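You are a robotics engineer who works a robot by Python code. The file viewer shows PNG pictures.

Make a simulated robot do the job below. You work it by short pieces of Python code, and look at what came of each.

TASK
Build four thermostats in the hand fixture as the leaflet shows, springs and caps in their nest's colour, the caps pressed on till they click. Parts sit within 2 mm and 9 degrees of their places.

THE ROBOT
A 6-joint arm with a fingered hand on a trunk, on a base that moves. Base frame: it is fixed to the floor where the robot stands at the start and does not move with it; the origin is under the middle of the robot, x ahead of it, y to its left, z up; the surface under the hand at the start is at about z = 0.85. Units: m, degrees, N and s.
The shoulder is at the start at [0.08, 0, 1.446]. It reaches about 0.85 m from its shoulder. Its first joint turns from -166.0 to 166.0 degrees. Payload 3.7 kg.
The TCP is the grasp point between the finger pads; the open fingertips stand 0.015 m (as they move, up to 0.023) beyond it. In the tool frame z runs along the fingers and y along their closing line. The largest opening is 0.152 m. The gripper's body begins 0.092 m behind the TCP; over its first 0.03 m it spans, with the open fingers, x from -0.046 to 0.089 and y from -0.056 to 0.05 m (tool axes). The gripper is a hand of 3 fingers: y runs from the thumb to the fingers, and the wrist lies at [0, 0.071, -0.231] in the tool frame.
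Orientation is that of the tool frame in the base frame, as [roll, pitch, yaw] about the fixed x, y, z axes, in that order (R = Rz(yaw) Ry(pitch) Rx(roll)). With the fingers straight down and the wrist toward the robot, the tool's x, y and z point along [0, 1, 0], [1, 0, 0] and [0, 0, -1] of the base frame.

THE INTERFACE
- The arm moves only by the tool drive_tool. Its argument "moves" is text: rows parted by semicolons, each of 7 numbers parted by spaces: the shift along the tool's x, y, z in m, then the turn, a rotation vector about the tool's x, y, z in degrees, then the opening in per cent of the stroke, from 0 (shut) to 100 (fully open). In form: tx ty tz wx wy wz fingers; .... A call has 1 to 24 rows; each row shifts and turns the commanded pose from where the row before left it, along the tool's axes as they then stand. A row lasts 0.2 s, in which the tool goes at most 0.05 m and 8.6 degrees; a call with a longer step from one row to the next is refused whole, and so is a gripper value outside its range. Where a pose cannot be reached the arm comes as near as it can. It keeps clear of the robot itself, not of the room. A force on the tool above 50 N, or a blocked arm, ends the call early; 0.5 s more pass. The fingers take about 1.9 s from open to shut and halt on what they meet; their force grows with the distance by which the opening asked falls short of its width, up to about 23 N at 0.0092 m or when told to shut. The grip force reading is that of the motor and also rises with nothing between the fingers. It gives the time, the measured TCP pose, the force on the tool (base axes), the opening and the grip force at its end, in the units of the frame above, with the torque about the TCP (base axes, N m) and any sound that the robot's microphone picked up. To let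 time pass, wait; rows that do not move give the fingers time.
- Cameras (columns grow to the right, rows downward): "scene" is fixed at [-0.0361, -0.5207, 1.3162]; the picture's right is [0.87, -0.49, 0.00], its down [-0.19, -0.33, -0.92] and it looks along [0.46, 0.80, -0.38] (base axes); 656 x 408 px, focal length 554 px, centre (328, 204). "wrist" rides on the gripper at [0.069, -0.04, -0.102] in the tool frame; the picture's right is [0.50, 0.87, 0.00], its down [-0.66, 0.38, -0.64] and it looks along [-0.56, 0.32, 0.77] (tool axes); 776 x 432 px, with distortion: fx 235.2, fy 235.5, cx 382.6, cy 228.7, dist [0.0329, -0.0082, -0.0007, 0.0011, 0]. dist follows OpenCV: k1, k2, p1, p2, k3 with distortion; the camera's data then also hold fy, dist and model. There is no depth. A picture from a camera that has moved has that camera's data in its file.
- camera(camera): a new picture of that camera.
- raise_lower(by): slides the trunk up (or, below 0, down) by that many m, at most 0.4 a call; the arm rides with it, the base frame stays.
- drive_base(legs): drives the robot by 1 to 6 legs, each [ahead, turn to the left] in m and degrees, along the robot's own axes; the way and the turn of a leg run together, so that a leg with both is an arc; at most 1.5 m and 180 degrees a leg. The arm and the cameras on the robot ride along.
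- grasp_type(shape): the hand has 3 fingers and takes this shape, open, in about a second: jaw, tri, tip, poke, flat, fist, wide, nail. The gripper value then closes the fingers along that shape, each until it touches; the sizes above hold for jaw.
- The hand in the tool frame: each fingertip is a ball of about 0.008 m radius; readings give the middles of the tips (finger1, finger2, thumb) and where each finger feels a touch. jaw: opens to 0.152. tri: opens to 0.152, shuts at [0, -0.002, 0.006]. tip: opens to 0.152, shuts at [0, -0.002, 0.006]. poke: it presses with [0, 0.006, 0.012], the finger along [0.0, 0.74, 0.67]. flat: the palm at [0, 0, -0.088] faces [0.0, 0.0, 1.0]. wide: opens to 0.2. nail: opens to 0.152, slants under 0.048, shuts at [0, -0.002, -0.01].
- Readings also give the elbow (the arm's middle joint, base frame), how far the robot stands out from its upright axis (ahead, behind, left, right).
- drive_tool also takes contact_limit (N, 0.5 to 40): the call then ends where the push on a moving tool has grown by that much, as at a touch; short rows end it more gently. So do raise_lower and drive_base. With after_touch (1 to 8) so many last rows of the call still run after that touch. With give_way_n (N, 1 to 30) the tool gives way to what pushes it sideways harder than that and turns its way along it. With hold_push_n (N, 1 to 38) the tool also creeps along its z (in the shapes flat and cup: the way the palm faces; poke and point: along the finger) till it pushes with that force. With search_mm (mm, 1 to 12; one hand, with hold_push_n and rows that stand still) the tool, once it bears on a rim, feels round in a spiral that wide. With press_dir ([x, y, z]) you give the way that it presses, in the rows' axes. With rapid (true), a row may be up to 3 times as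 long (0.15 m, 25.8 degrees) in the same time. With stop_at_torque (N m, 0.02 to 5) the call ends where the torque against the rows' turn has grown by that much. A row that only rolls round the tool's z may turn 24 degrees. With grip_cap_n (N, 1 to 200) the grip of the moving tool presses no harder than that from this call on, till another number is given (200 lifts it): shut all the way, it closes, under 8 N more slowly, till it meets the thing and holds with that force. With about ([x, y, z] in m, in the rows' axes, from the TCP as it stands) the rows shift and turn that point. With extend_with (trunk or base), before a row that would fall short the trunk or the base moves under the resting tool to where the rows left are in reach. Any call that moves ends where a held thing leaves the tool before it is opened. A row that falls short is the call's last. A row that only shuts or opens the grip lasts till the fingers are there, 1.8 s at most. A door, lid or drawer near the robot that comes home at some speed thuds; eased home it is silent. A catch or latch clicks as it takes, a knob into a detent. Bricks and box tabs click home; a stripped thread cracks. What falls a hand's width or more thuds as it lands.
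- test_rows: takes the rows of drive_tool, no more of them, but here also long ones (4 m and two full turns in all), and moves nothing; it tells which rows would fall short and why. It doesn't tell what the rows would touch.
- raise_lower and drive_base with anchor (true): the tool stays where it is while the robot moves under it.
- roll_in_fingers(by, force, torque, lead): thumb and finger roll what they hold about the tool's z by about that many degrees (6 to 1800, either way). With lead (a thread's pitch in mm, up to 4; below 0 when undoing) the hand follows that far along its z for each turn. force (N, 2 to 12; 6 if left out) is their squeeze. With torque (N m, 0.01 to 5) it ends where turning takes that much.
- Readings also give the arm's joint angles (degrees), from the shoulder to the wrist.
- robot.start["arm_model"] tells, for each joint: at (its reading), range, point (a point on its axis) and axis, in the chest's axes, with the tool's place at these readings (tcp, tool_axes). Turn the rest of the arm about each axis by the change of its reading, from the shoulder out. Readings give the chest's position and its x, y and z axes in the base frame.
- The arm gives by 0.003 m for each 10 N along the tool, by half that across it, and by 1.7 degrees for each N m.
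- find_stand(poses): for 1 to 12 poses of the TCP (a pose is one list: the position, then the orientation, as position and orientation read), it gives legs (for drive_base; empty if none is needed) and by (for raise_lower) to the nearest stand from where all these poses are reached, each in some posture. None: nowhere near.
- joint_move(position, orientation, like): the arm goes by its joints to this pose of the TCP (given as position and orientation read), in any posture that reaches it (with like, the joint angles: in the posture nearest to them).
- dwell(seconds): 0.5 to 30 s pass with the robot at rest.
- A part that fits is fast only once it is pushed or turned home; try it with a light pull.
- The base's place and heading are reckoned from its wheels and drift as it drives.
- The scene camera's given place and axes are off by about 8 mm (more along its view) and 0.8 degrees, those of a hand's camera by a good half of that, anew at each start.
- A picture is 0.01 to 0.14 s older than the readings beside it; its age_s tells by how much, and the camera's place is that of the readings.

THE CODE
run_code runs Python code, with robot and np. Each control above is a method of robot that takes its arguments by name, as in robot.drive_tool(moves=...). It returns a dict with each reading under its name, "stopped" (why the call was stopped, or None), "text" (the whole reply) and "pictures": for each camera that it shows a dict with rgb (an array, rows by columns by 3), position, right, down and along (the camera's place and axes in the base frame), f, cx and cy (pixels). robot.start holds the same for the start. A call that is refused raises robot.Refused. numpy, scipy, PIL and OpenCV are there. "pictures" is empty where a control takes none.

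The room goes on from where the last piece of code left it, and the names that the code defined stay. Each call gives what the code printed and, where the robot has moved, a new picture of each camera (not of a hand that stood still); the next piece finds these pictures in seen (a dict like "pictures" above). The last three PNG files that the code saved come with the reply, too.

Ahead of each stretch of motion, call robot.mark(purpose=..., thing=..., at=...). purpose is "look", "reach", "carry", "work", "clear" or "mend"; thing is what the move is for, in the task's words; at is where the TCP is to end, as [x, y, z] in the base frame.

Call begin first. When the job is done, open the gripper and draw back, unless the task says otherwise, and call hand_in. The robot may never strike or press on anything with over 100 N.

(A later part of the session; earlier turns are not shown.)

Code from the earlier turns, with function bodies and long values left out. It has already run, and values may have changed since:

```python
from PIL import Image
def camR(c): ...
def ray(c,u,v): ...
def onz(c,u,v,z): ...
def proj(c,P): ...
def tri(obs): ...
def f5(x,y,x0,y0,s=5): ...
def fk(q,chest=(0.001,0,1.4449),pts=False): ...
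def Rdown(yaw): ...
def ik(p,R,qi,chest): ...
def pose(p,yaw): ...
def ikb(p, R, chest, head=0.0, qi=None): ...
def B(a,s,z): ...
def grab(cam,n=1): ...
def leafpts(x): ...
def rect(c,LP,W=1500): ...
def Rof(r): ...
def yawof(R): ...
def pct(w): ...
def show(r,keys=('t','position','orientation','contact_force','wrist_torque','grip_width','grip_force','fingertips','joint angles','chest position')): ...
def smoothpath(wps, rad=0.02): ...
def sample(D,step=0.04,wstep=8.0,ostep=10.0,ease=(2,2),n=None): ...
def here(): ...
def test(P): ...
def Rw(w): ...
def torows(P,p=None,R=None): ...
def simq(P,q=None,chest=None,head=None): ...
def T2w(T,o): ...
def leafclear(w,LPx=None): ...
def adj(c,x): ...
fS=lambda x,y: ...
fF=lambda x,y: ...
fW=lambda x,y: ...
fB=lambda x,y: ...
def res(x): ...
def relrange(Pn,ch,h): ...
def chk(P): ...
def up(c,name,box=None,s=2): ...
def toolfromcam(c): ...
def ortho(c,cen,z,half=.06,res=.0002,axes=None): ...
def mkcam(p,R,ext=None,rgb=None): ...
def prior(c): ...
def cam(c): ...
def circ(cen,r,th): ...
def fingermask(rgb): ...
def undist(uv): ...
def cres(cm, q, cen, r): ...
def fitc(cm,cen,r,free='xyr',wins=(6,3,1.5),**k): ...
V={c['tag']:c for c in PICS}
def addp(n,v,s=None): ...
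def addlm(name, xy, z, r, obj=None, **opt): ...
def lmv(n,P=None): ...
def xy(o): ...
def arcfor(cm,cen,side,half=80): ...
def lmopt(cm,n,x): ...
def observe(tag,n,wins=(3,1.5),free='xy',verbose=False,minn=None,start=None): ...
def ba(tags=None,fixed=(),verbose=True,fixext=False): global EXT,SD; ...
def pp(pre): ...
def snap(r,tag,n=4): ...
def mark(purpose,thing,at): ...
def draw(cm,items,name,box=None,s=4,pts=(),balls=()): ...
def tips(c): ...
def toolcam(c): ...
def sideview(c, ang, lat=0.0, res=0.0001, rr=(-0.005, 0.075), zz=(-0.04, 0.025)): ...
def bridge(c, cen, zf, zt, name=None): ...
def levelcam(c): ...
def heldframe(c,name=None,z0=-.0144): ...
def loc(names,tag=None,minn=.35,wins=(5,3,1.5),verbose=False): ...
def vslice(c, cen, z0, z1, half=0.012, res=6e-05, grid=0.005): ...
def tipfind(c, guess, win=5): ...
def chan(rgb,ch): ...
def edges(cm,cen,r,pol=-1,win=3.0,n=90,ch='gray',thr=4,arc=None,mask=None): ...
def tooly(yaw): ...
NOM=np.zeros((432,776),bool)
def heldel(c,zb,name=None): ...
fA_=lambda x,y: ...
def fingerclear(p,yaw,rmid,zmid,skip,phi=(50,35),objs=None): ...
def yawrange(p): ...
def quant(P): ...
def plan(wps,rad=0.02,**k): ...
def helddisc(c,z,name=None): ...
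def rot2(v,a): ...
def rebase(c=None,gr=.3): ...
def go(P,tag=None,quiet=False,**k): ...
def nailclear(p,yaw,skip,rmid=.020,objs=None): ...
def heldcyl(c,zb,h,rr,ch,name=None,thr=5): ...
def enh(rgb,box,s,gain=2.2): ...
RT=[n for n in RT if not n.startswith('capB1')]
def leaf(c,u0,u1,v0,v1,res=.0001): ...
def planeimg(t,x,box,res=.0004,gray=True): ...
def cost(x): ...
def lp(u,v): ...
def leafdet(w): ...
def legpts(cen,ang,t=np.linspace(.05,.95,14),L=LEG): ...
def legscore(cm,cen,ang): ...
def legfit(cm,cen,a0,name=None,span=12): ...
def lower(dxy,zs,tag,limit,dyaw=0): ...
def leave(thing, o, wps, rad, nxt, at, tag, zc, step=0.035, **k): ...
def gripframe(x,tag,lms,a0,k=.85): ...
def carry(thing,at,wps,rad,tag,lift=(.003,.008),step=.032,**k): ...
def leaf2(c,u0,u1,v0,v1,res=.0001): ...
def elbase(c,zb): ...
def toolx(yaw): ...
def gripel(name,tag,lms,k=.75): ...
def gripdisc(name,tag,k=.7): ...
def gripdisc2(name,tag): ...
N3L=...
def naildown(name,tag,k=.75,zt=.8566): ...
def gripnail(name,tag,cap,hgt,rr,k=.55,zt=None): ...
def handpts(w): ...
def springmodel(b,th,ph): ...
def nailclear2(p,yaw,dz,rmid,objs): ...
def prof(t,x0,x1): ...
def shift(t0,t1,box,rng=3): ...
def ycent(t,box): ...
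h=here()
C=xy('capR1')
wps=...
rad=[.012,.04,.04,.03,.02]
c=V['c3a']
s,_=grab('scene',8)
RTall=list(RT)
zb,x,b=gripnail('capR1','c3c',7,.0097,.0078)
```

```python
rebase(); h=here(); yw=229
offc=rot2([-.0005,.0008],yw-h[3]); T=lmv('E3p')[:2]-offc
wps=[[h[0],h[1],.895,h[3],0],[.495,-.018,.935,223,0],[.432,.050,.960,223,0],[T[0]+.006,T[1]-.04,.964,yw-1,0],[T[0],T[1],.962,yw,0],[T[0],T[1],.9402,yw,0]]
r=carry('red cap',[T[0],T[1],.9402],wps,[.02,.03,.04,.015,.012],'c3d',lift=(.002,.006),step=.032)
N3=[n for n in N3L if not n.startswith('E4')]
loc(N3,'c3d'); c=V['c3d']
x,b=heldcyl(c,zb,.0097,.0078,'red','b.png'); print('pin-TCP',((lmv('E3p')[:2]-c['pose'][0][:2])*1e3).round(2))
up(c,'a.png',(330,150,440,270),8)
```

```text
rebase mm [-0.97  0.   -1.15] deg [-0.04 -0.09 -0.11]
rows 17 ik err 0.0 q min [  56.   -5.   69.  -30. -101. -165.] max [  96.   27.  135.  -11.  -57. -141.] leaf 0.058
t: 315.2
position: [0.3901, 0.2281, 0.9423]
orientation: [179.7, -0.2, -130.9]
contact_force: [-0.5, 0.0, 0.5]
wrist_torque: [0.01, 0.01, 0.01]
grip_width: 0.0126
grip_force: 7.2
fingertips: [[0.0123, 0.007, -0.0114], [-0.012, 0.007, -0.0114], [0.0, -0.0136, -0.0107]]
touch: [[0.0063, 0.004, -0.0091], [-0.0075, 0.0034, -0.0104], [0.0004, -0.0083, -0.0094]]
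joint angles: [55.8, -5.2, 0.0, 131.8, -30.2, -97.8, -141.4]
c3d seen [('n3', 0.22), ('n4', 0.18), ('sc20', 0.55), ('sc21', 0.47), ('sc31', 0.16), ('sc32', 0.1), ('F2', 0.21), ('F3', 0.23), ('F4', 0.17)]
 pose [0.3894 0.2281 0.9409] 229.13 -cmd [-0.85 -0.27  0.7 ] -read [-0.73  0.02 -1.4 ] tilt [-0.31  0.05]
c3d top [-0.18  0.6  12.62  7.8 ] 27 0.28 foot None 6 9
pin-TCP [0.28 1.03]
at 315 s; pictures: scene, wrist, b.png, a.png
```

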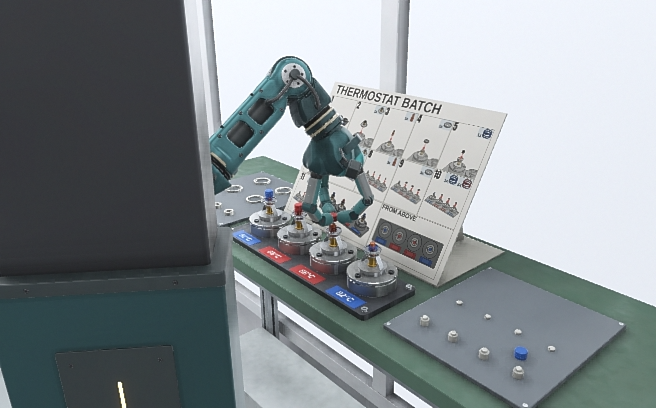

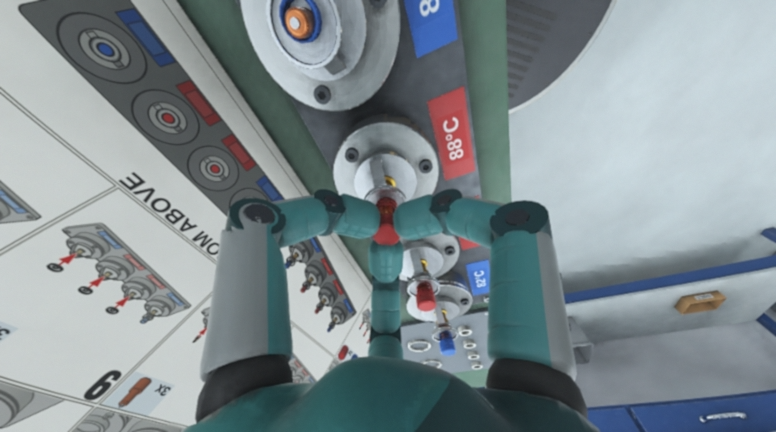

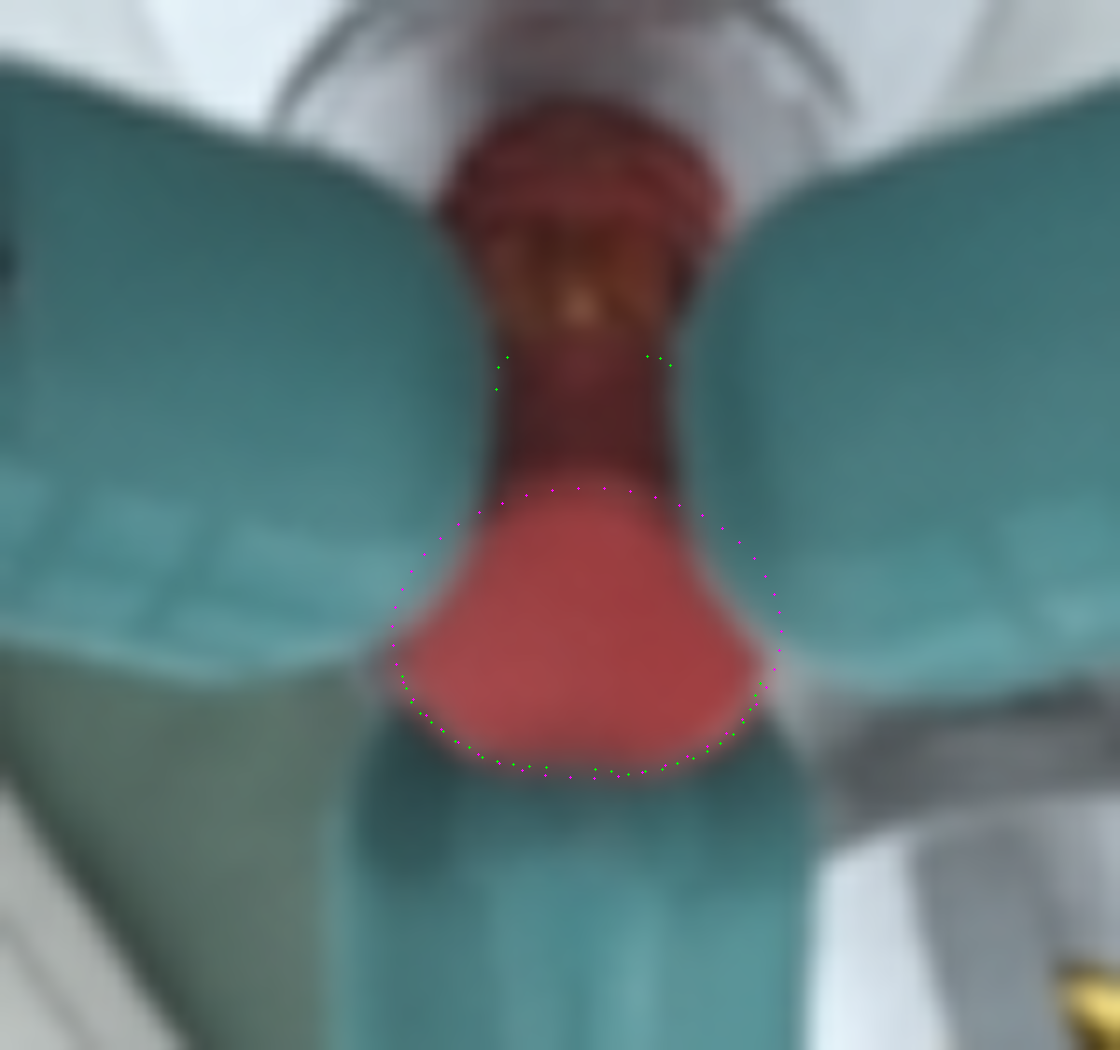

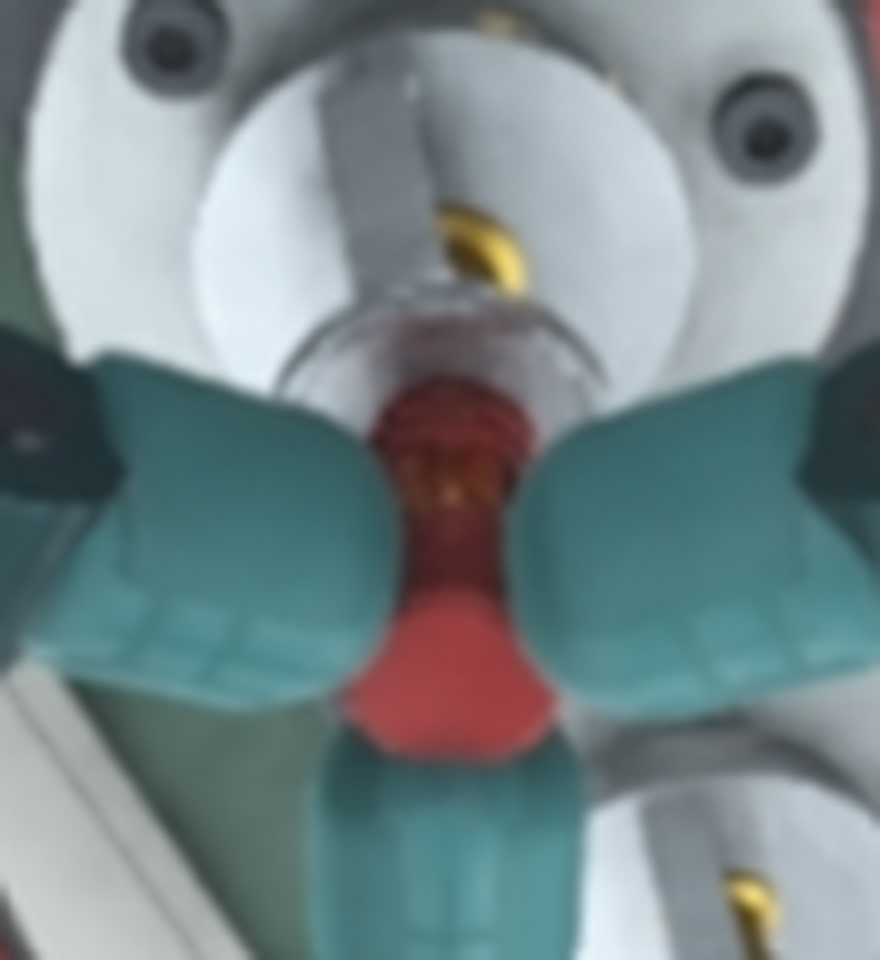

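```python
rebase(); h=here(); d=np.array([.0004,.0004])
mark('work','red cap',[h[0]+d[0],h[1]+d[1],.9287])
r=lower(d,[.938,.9357,.9342,.9327,.9312,.9297,.9287,.9277,.9267],'c3e',4.0); loc(N3,'c3e'); c=V['c3e']
x,b=heldcyl(c,zb,.0097,.0078,'red','b.png'); print('pin-TCP',((lmv('E3p')[:2]-c['pose'][0][:2])*1e3).round(2))
```

```text
rebase mm [-0.85 -0.27  0.7 ] deg [0.05 0.31 0.13]
t: 317.7
position: [0.3903, 0.2275, 0.9304]
orientation: [179.7, -0.1, -130.9]
contact_force: [0.5, -0.9, 0.5]
wrist_torque: [-0.02, -0.02, 0.0]
grip_width: 0.0135
grip_force: 7.1
fingertips: [[0.0123, 0.007, -0.0114], [-0.012, 0.007, -0.0114], [0.0004, -0.0129, -0.0103]]
touch: [[0.007, 0.0045, -0.0101], [-0.0068, 0.0039, -0.0111], [-0.0009, -0.0087, -0.0101]]
joint angles: [55.9, -6.1, 0.0, 129.9, -30.0, -95.3, -140.0]
heard: snap
stopped in row 9: the force on the tool changed by as much as was asked; the commanded pose now lies on the row's line, as far along as the tool got
c3e seen [('n2', 0.27), ('n3', 0.32), ('n4', 0.2), ('sc20', 0.22), ('sc21', 0.55), ('sc31', 0.14), ('sc32', 0.15), ('sc40', 0.7), ('F2', 0.24), ('F3', 0.21), ('F4', 0.23)]
 pose [0.3902 0.2281 0.9293] 229.06 -cmd [-0.06  0.63 -1.07] -read [-0.06  0.63 -1.07] tilt [-0.25 -0.01]
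c3e top [ 0.12  1.51 12.62  7.8 ] 28 0.3 foot None 2 9
pin-TCP [-0.59  1.01]
at 318 s; pictures: scene, wrist, b.png
```

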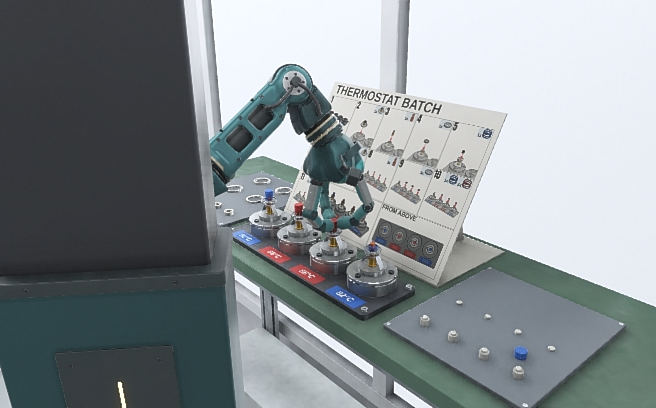

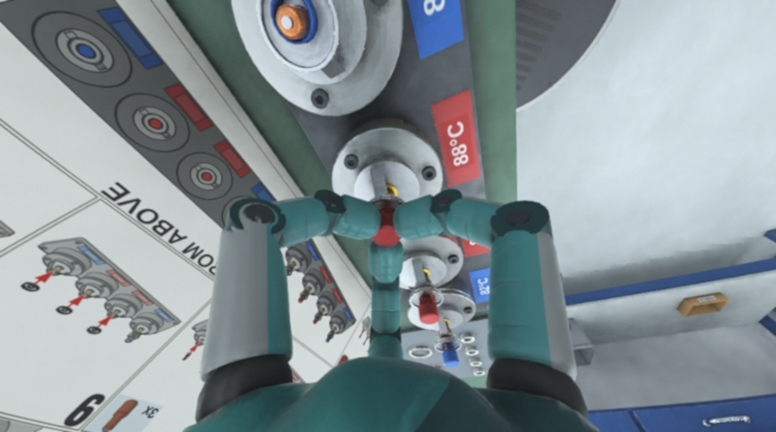

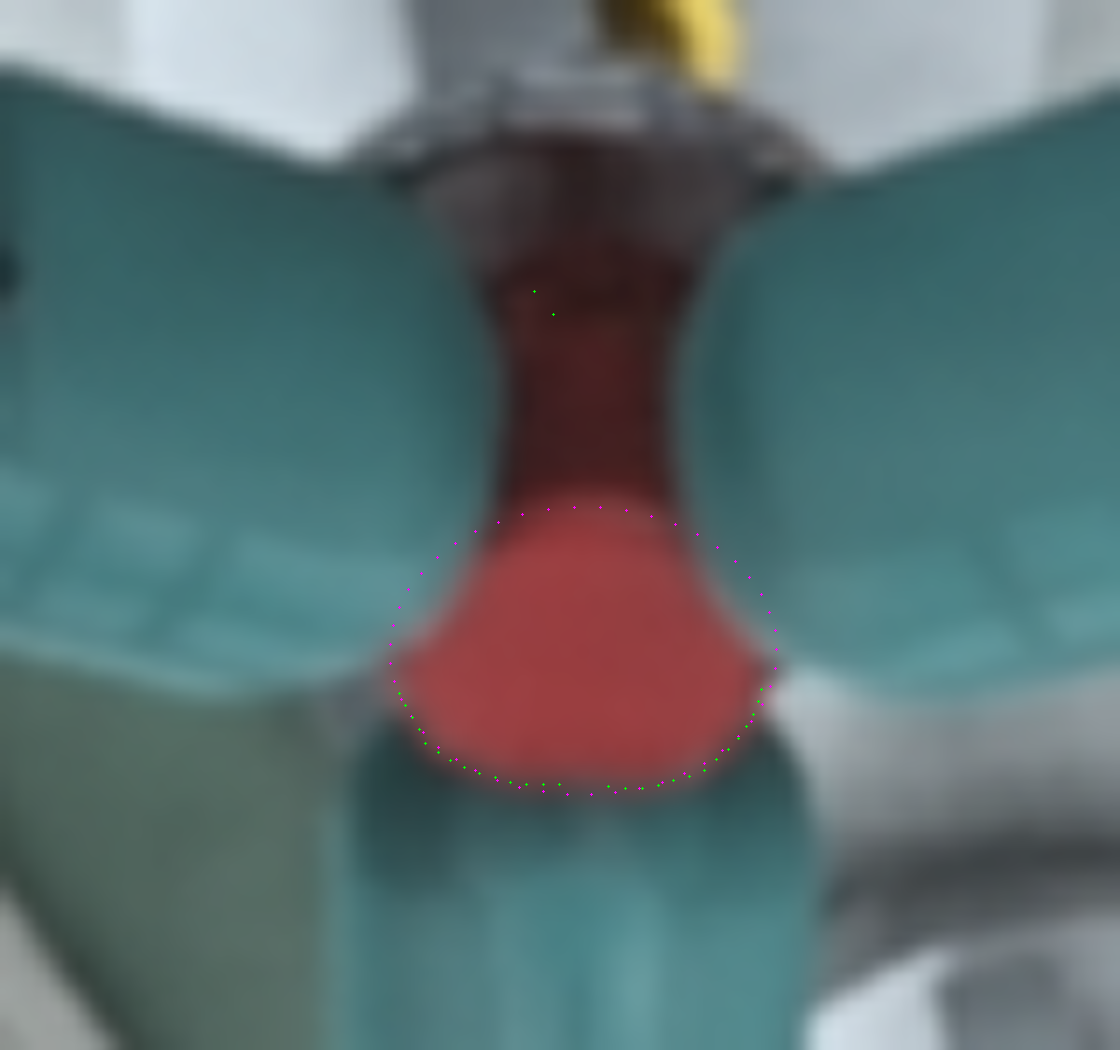

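```python
rebase(); h=here()
mark('work','red cap',[h[0],h[1],h[2]+.0025])
r=lower((0,0),[h[2]+.0012,h[2]+.0025],'c3f',2.5); loc([n for n in N3 if n!='F3'],'c3f')
ims=[enh(V[t]['rgb'],(346,150,426,260),8,gain=1.2) for t in ('c3e','c3f')]
Image.fromarray(np.hstack(ims)).save('a.png')
for nm,box in dict(frame=(368,154,404,168),discrim=(372,197,402,203)).items(): print(nm,shift('c3e','c3f',box))
for z,rr in ((.8954,.0234),(.925,.014)):
    pt=np.r_[xy('F3')+rr*toolx(229+30),z][None]; print(z,proj(cam(V['c3e']),pt),proj(cam(V['c3f']),pt)-proj(cam(V['c3e']),pt))
```

```text
rebase mm [-0.06  0.63 -1.07] deg [-0.01  0.25  0.02]
t: 318.6
position: [0.3902, 0.2291, 0.9311]
orientation: [179.7, -0.2, -130.9]
contact_force: [0.4, 0.9, -0.3]
wrist_torque: [-0.01, -0.01, 0.01]
grip_width: 0.0135
grip_force: 7.1
fingertips: [[0.0123, 0.007, -0.0114], [-0.012, 0.007, -0.0114], [0.0004, -0.0129, -0.0103]]
touch: [[0.0063, 0.0037, -0.011], [-0.0073, 0.0044, -0.0103], [0.0001, -0.0076, -0.0111]]
joint angles: [55.8, -6.1, 0.0, 130.2, -30.0, -95.6, -140.1]
c3f seen [('n2', 0.26), ('n4', 0.19), ('sc20', 0.31), ('sc21', 0.27), ('sc31', 0.2), ('sc32', 0.14), ('F2', 0.2), ('F4', 0.2)]
 pose [0.3898 0.2284 0.9304] 229.06 -cmd [-0.41  0.27 -1.42] -read [-0.37 -0.7  -0.69] tilt [-0.31 -0.  ]
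frame [ 0.967  0.    -0.4  ]
discrim [ 0.93  0.8  -0.9 ]
0.8954 [[386.8912 160.4137]] [[-0.7861 -0.9647]]
0.925 [[387.1619 197.7861]] [[-0.8276 -1.2715]]
at 319 s; pictures: scene, wrist, a.png
```

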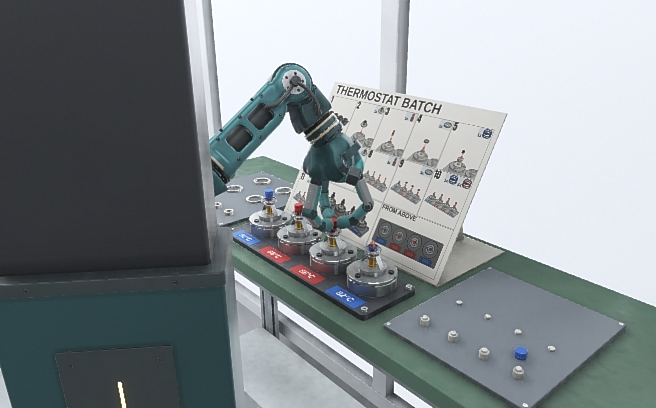

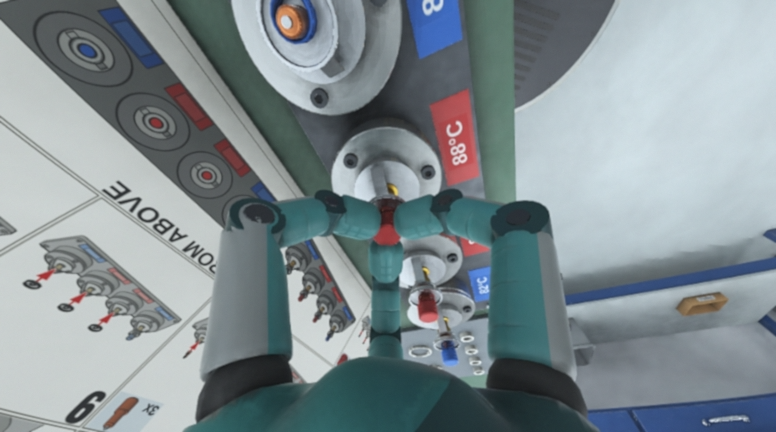

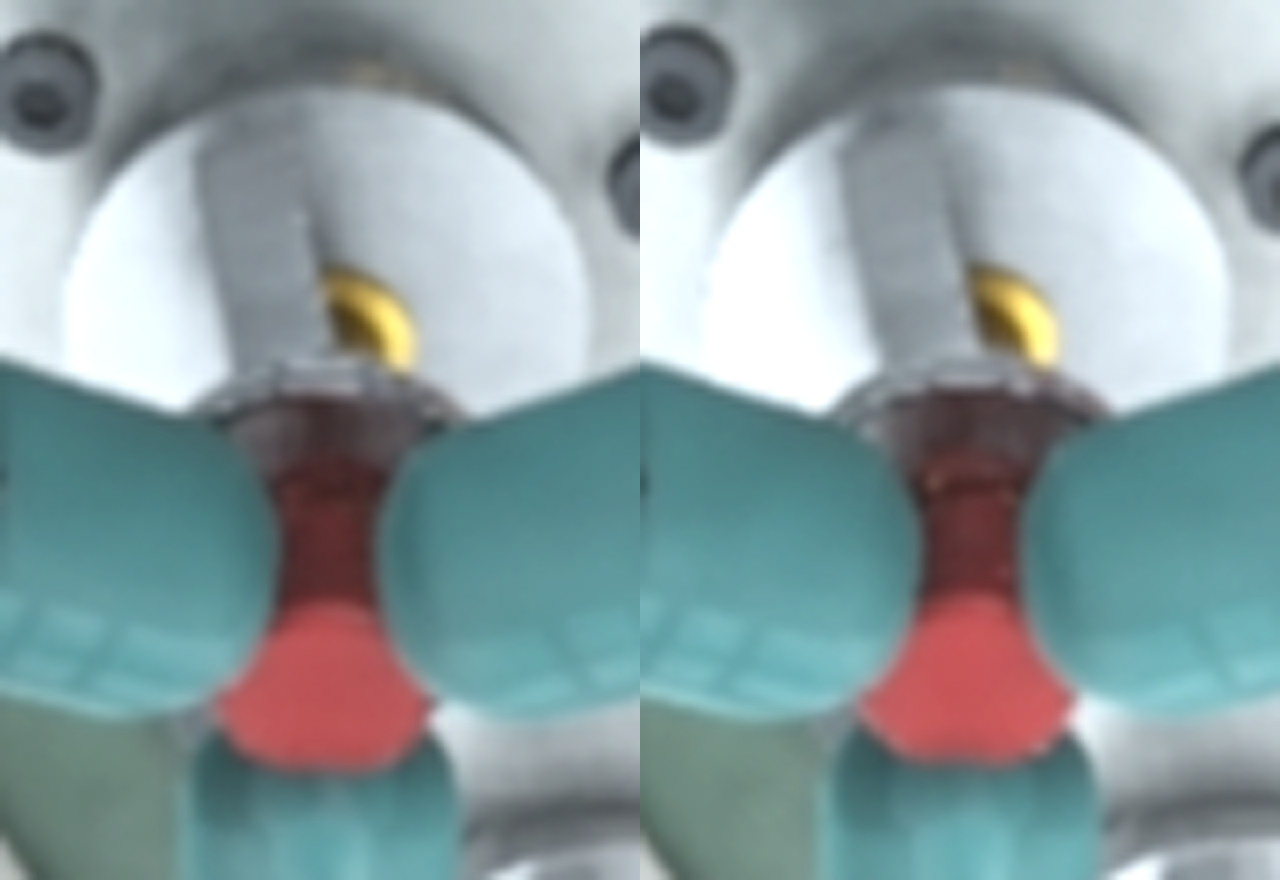

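```python
rebase(); h=here()
mark('work','red cap',[h[0],h[1],h[2]+.0015])
r=lower((0,0),[h[2]+.0008,h[2]+.0015],'c3g',2.5); loc([n for n in N3 if n!='F3'],'c3g')
ims=[enh(V[t]['rgb'],(346,150,426,260),7,gain=1.2) for t in ('c3e','c3f','c3g')]
Image.fromarray(np.hstack(ims)).save('a.png')
for nm,box in dict(frame=(368,154,404,168),discrim=(372,197,402,203),screw=(344,154,360,170)).items(): print(nm,shift('c3f','c3g',box))
for z,rr in ((.8954,.0234),(.925,.014)):
    pt=np.r_[xy('F3')+rr*toolx(229+30),z][None]; print(z,proj(cam(V['c3f']),pt),proj(cam(V['c3g']),pt)-proj(cam(V['c3f']),pt))
```

```text
rebase mm [-0.41  0.27 -1.42] deg [-0.    0.31  0.02]
t: 319.5
position: [0.3906, 0.2289, 0.9327]
orientation: [-179.7, 0.0, -130.9]
contact_force: [0.4, 0.2, -0.7]
wrist_torque: [0.0, 0.01, -0.01]
grip_width: 0.0135
grip_force: 7.0
fingertips: [[0.0123, 0.007, -0.0114], [-0.012, 0.007, -0.0114], [0.0004, -0.0129, -0.0103]]
touch: [[0.0056, 0.0047, -0.0106], [-0.0066, 0.0039, -0.0102], [-0.0001, -0.0073, -0.009]]
joint angles: [55.4, -6.0, 0.0, 130.5, -30.5, -95.6, -139.9]
c3g seen [('n3', 0.27), ('n4', 0.23), ('sc20', 0.39), ('sc21', 0.25), ('sc31', 0.16), ('sc32', 0.22), ('sc40', 0.26), ('F2', 0.19), ('F4', 0.17)]
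 pose [0.3906 0.229  0.9328] 229.1 -cmd [0.78 0.6  0.94] -read [0.01 0.1  0.15] tilt [ 0.24 -0.21]
frame [ 0.965  0.8   -2.   ]
discrim [0.95 0.9  0.  ]
screw [ 0.947  1.4   -2.2  ]
0.8954 [[386.1043 159.4435]] [[ 1.5789 -2.5675]]
0.925 [[386.3319 196.5089]] [[ 1.2387 -3.3057]]
at 320 s; pictures: scene, wrist, a.png
```

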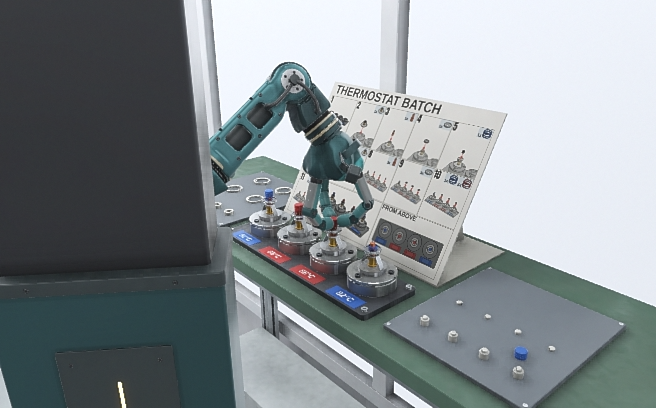

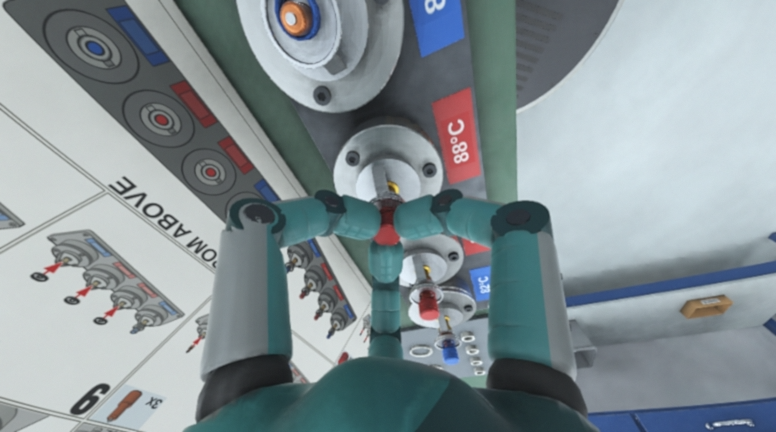

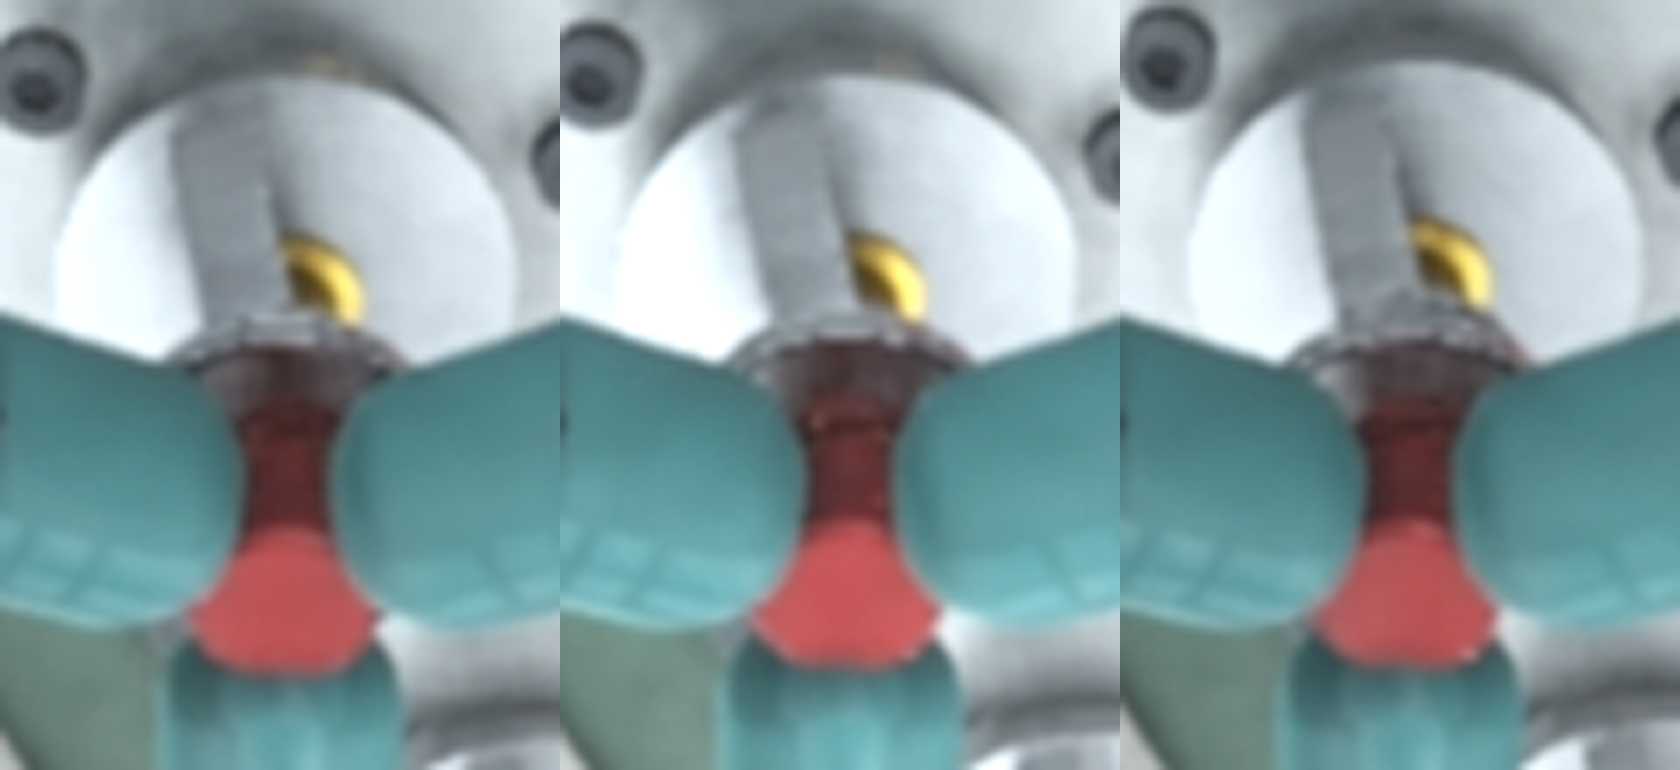

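```python
rebase(); h=here(); C=xy('capB2'); yw=212.5
RT[:]=[n for n in RTall if not n.startswith('capR')]
mark('work','red cap',[h[0]-.0004,h[1]-.0003,.930])
r=lower((-.0004,-.0003),[h[2]-.0014,.9302],None,2.5)
h=here()
wps=[[h[0],h[1],.968,h[3],17],[.425,.060,.964,220,17],[C[0],C[1]+.01,.925,yw,17],[C[0],C[1],.895,yw,17],[C[0],C[1],.8695,yw,17]]
r=leave('red cap',17,wps,[.012,.05,.03,.012],'blue cap',[C[0],C[1],.857],'c4a',.968,step=.036)
loc(RT,'c4a'); c=V['c4a']; print('part-TCP',((xy('capB2')-c['pose'][0][:2])*1e3).round(2))
s,_=grab('scene',8); up(s,'a.png',(240,175,420,300),8); up(c,'b.png',(320,150,450,280),7)
```

```text
rebase mm [0.78 0.6  0.94] deg [-0.21 -0.24  0.05]
t: 320.4
position: [0.3898, 0.2275, 0.9305]
orientation: [-179.7, 0.0, -130.9]
contact_force: [-0.7, 0.9, 0.5]
wrist_torque: [0.0, 0.02, 0.0]
grip_width: 0.0134
grip_force: 7.1
fingertips: [[0.0123, 0.007, -0.0114], [-0.012, 0.007, -0.0114], [0.0004, -0.0129, -0.0103]]
touch: [[0.0059, 0.0038, -0.0104], [-0.0067, 0.0042, -0.0091], [-0.0003, -0.0071, -0.0102]]
joint angles: [55.6, -6.4, 0.0, 130.3, -30.4, -95.1, -139.8]
rows 15 ik err 0.0 q min [  56.   -5.   75.  -30. -102. -164.] max [ 107.   25.  135.  -11.  -61. -141.] leaf 0.083
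t 321.8 [0.3896, 0.2276, 0.9306] F [-0.2, 0.3, -0.4] w 0.0246 0.0 stopped None
t: 325.1
position: [0.4724, -0.1157, 0.8713]
orientation: [179.9, 0.2, -147.6]
contact_force: [0.2, 0.9, -0.1]
wrist_torque: [0.03, -0.01, -0.01]
grip_width: 0.0246
grip_force: 0.1
fingertips: [[0.0179, 0.0113, -0.0095], [-0.0178, 0.011, -0.0101], [0.0, -0.0215, -0.0093]]
joint angles: [107.3, 24.6, 0.0, 75.4, -11.4, -61.6, -162.1]
c4a seen [('capB2t', 0.18), ('capB2b', 0.3), ('d2peg', 0.26), ('tscr2', 0.21), ('tscr4', 0.22), ('fs1', 0.19)]
 pose [ 0.4712 -0.1149  0.871 ] 212.43 -cmd [0.23 0.13 1.46] -read [-1.17  0.8  -0.34] tilt [0.06 0.21]
part-TCP [-0.21 -0.14]
at 325 s; pictures: scene, wrist, a.png, b.png
```

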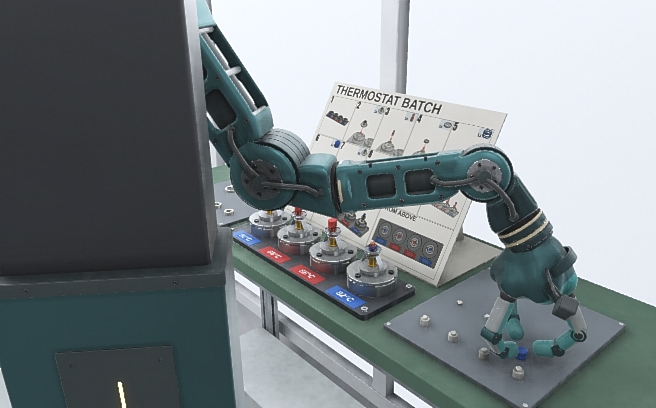

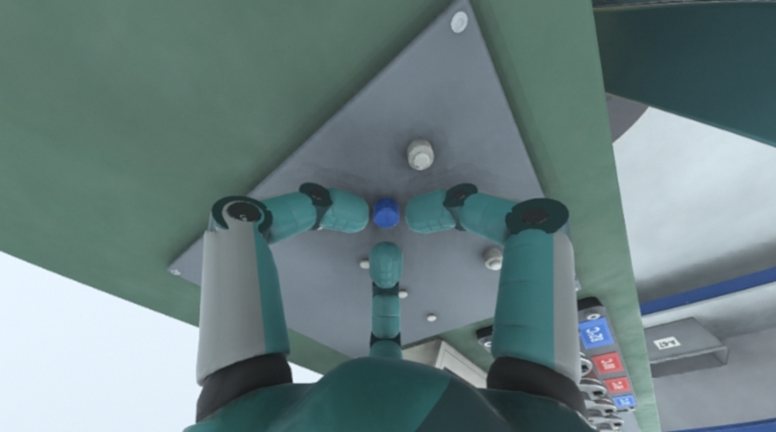

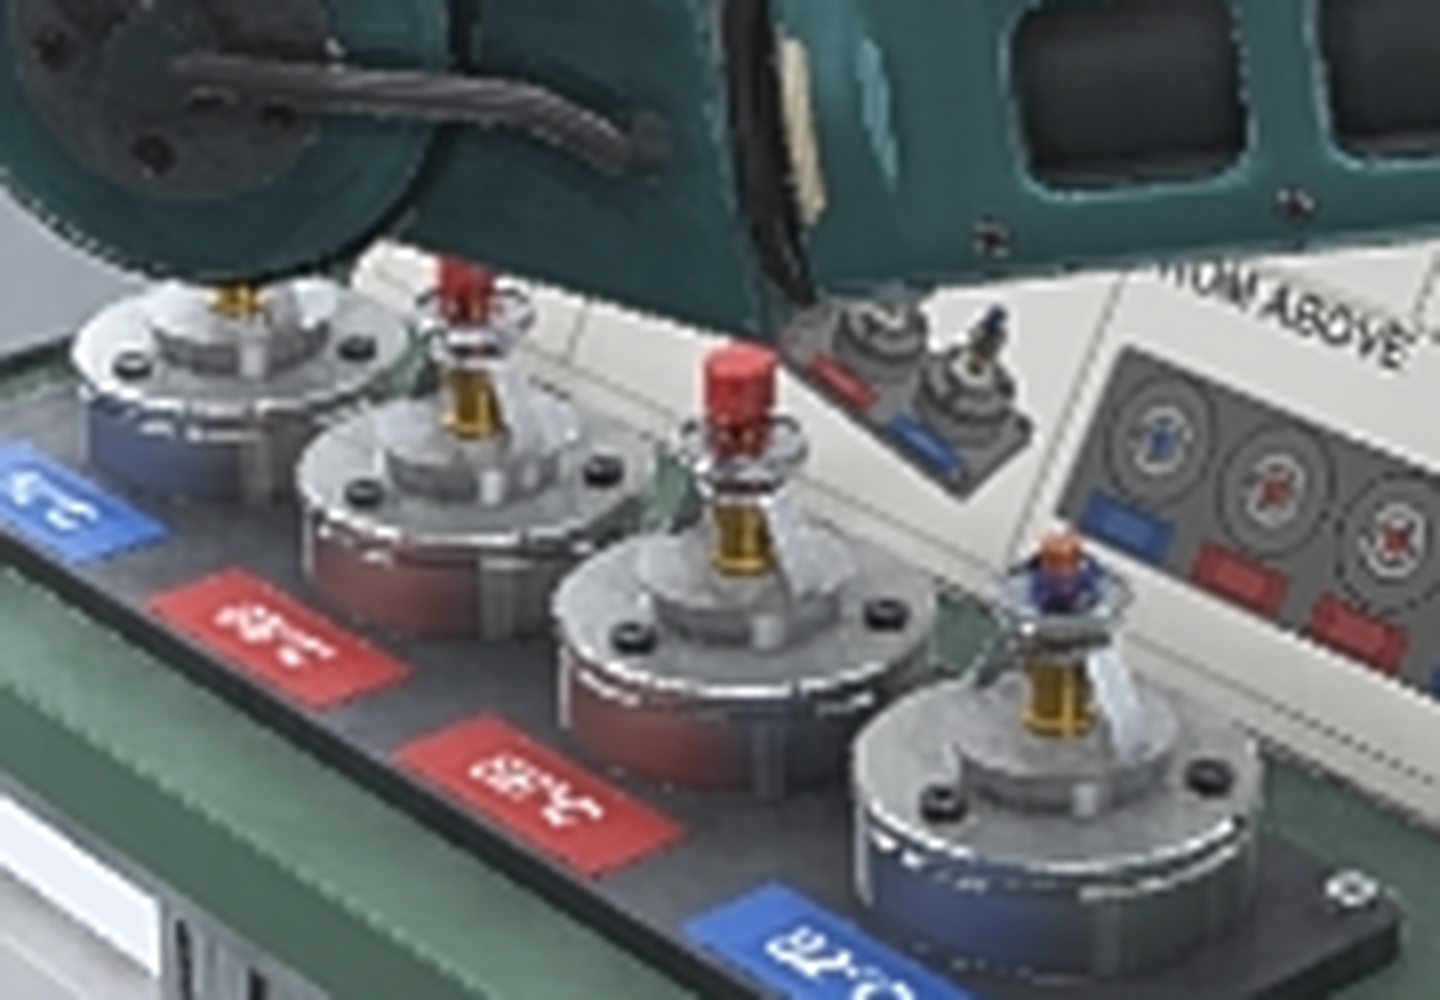

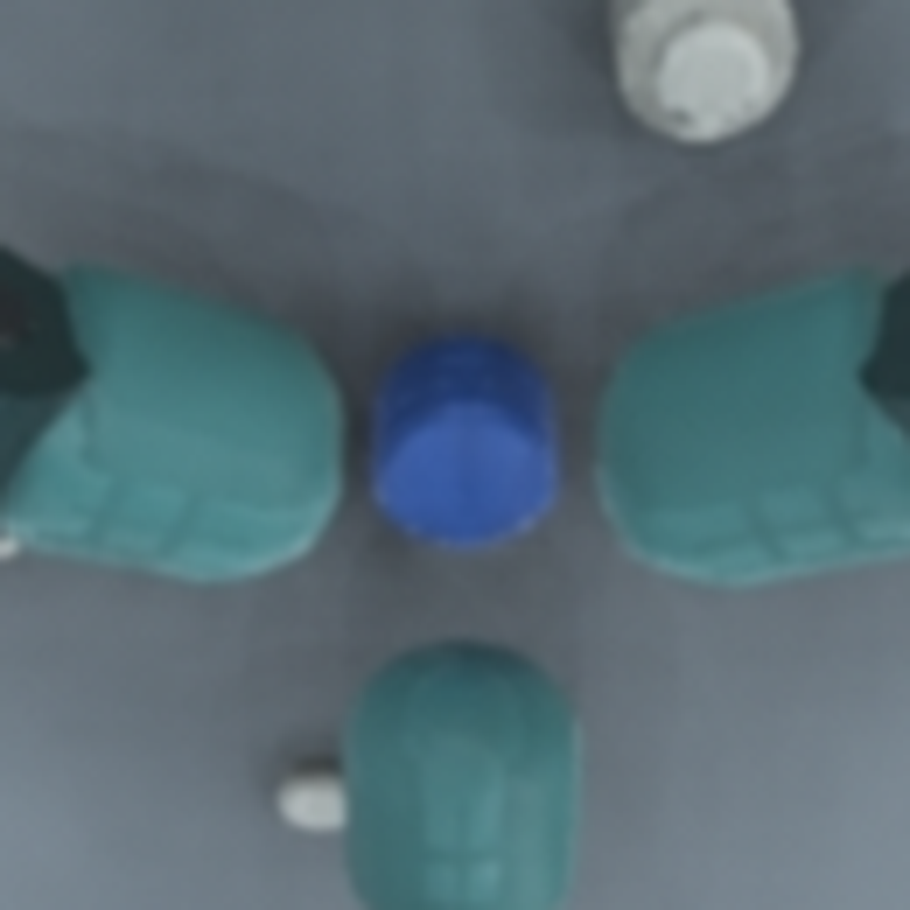

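```python
r=naildown('capB2','c4b',k=.7,zt=.8567)
```

```text
rebase mm [0.23 0.13 1.46] deg [ 0.21 -0.06 -0.07]
t: 326.9
position: [0.4699, -0.1158, 0.8559]
orientation: [180.0, 0.2, -147.6]
contact_force: [-0.1, 0.5, 0.6]
wrist_torque: [0.01, 0.02, 0.02]
grip_width: 0.0255
grip_force: 0.1
fingertips: [[0.0179, 0.0113, -0.0095], [-0.0177, 0.0102, -0.0099], [0.0, -0.0212, -0.0101]]
touch: [[0.0182, 0.0105, -0.002], -, -]
joint angles: [107.4, 24.4, 0.0, 72.5, -11.8, -58.5, -161.5]
stopped in row 5: the force on the tool changed by as much as was asked; the commanded pose now lies on the row's line, as far along as the tool got
c4b seen [('capB2t', 0.1), ('capB2b', 0.27), ('tscr', 0.17), ('tscr2', 0.25), ('tscr4', 0.32), ('fs1', 0.24)]
 pose [ 0.4707 -0.1157  0.8564] 212.44 -cmd [0.8  0.07 0.47] -read [0.8  0.07 0.47] tilt [0.14 0.09]
part-TCP [0.32 0.69]
at 327 s; pictures: scene, wrist, a.png
```

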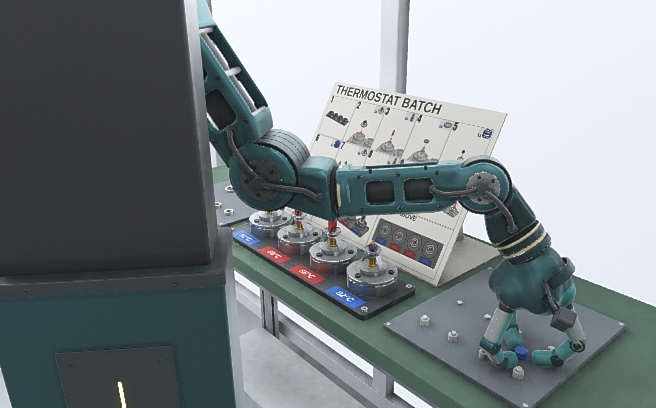

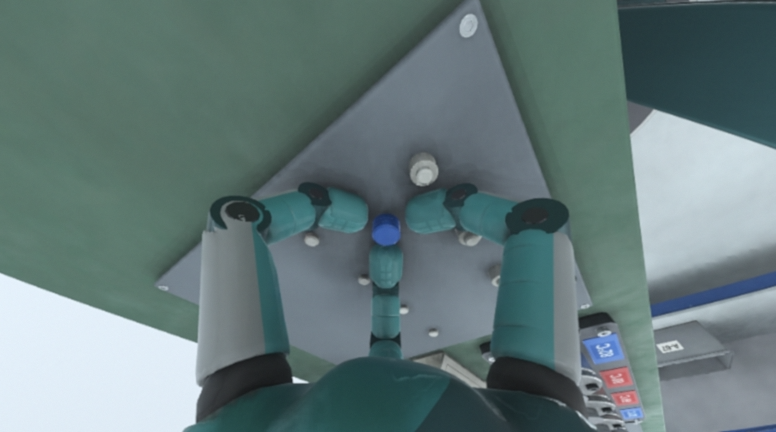

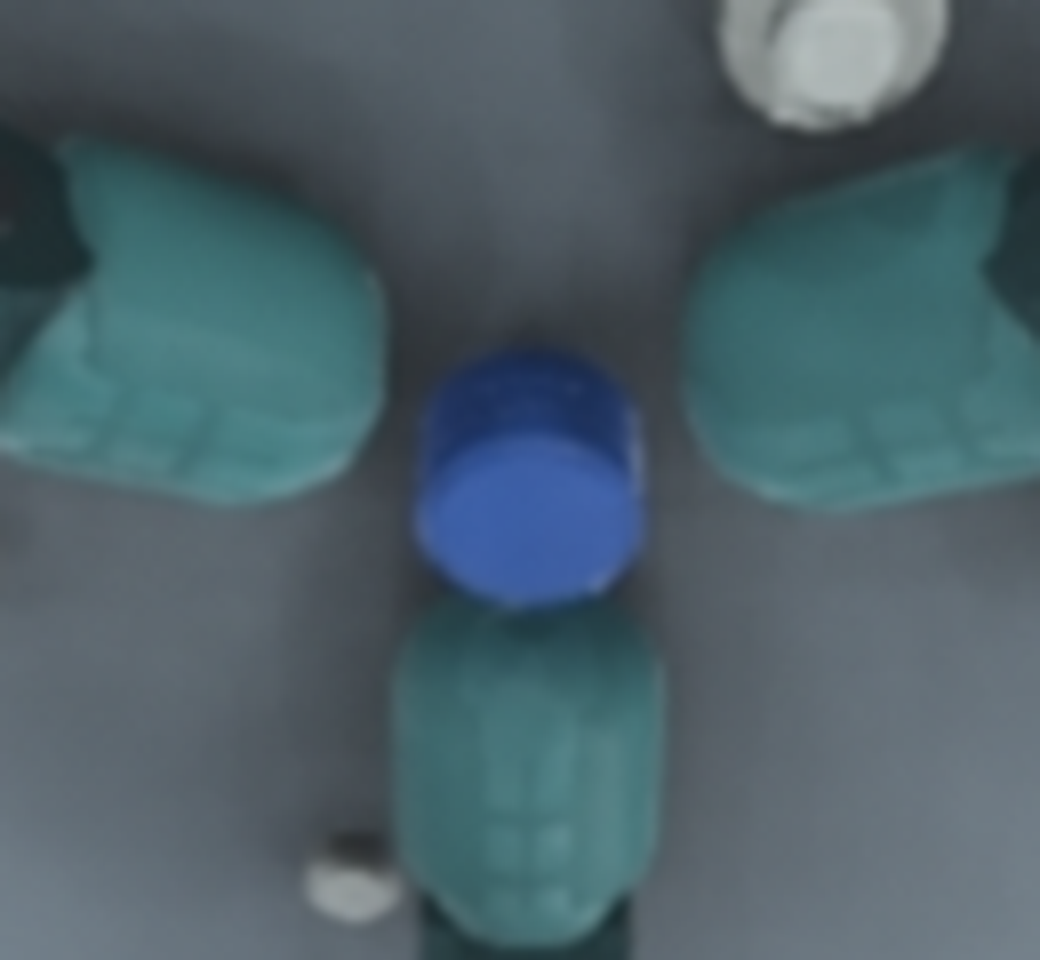

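```python
zb,x,b=gripnail('capB2','c4c',7,.0097,.0078); print(zb)
```

```text
rebase mm [0.8  0.07 0.47] deg [ 0.09 -0.14 -0.04]
t: 328.0
position: [0.4719, -0.1142, 0.8562]
orientation: [180.0, 0.2, -147.6]
contact_force: [-0.2, -0.5, -0.5]
mean force: [-0.01, 0.12, 0.63]
wrist_torque: [-0.01, 0.01, 0.04]
grip_width: 0.0136
grip_force: 6.6
fingertips: [[0.0119, 0.0061, -0.0104], [-0.0125, 0.0071, -0.0103], [0.0002, -0.0138, -0.0102]]
touch: [[0.0065, 0.0043, -0.0093], [-0.0067, 0.0038, -0.0095], [0.0, -0.0077, -0.0101]]
joint angles: [107.2, 24.4, 0.0, 72.5, -11.8, -58.5, -161.3]
c4c seen [('tscr', 0.15), ('tscr2', 0.21), ('tscr4', 0.26), ('fs1', 0.22)]
 pose [ 0.4711 -0.1147  0.8564] 212.45 -cmd [ 0.04  0.55 -0.  ] -read [-0.8  -0.48  0.17] tilt [0.13 0.1 ]
part-TCP [-0.08 -0.35]
c4c top [ 0.1   0.07 12.13  7.8 ] 30 0.17 foot [ 0.09 -0.55  2.43  7.8 ] 15 0.23
0.002430918606305288
at 328 s; pictures: scene, wrist, b.png
```

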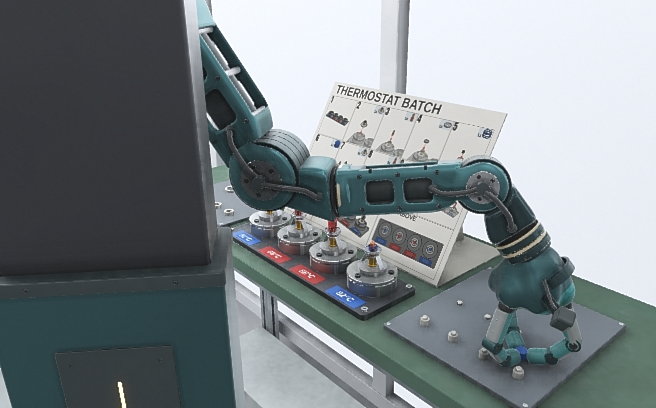

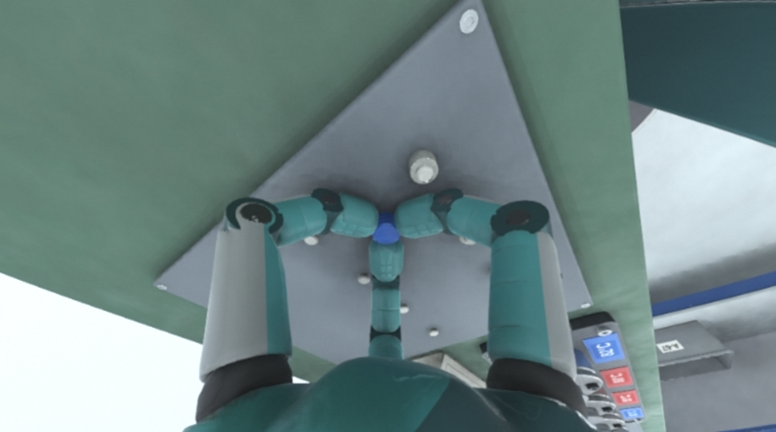

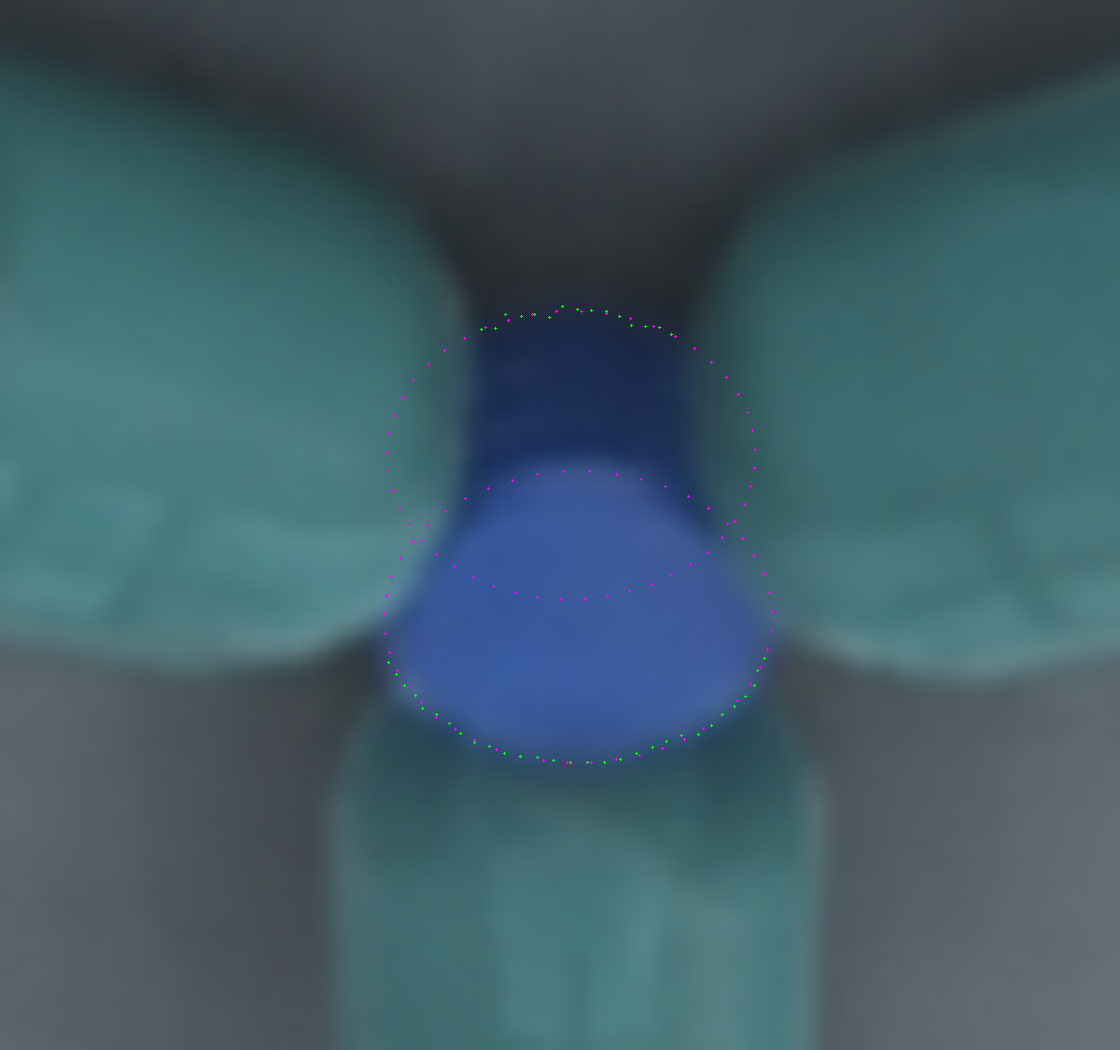

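```python
ims=[];PP=[]
for t in ('c3d','c3e','c3g'):
    cm=cam(V[t]); u=proj(cm,np.r_[lmv('E4p')[:2],.9383][None])[0]
    box=(int(u[0])-35,max(0,int(u[1])-30),int(u[0])+35,max(0,int(u[1])-30)+60)
    x,E,e=fitc(cm,np.r_[lmv('E4p')[:2],.9383],.0016,free='xy',wins=(3,2,1.2),n=24,mask=NOM)
    print(t,u,x,len(E),e); PP.append(x)
    ims.append(draw(cm,[x,np.r_[x[:2],.9352,.0045],np.r_[x[:2],.930,.007]],None,box,8,pts=[E]))
Image.fromarray(np.hstack(ims)).save('a.png')
```

```text
c3d [294.4725  23.9904] [0.4067 0.1352 0.9383 0.0016] 24 0.11611874722607375
c3e [286.6043  23.2958] [0.4067 0.1353 0.9383 0.0016] 24 0.12428918805535669
c3g [290.1365  19.5851] [0.4066 0.1353 0.9383 0.0016] 24 0.14677978804420747
at 328 s; pictures: a.png
```

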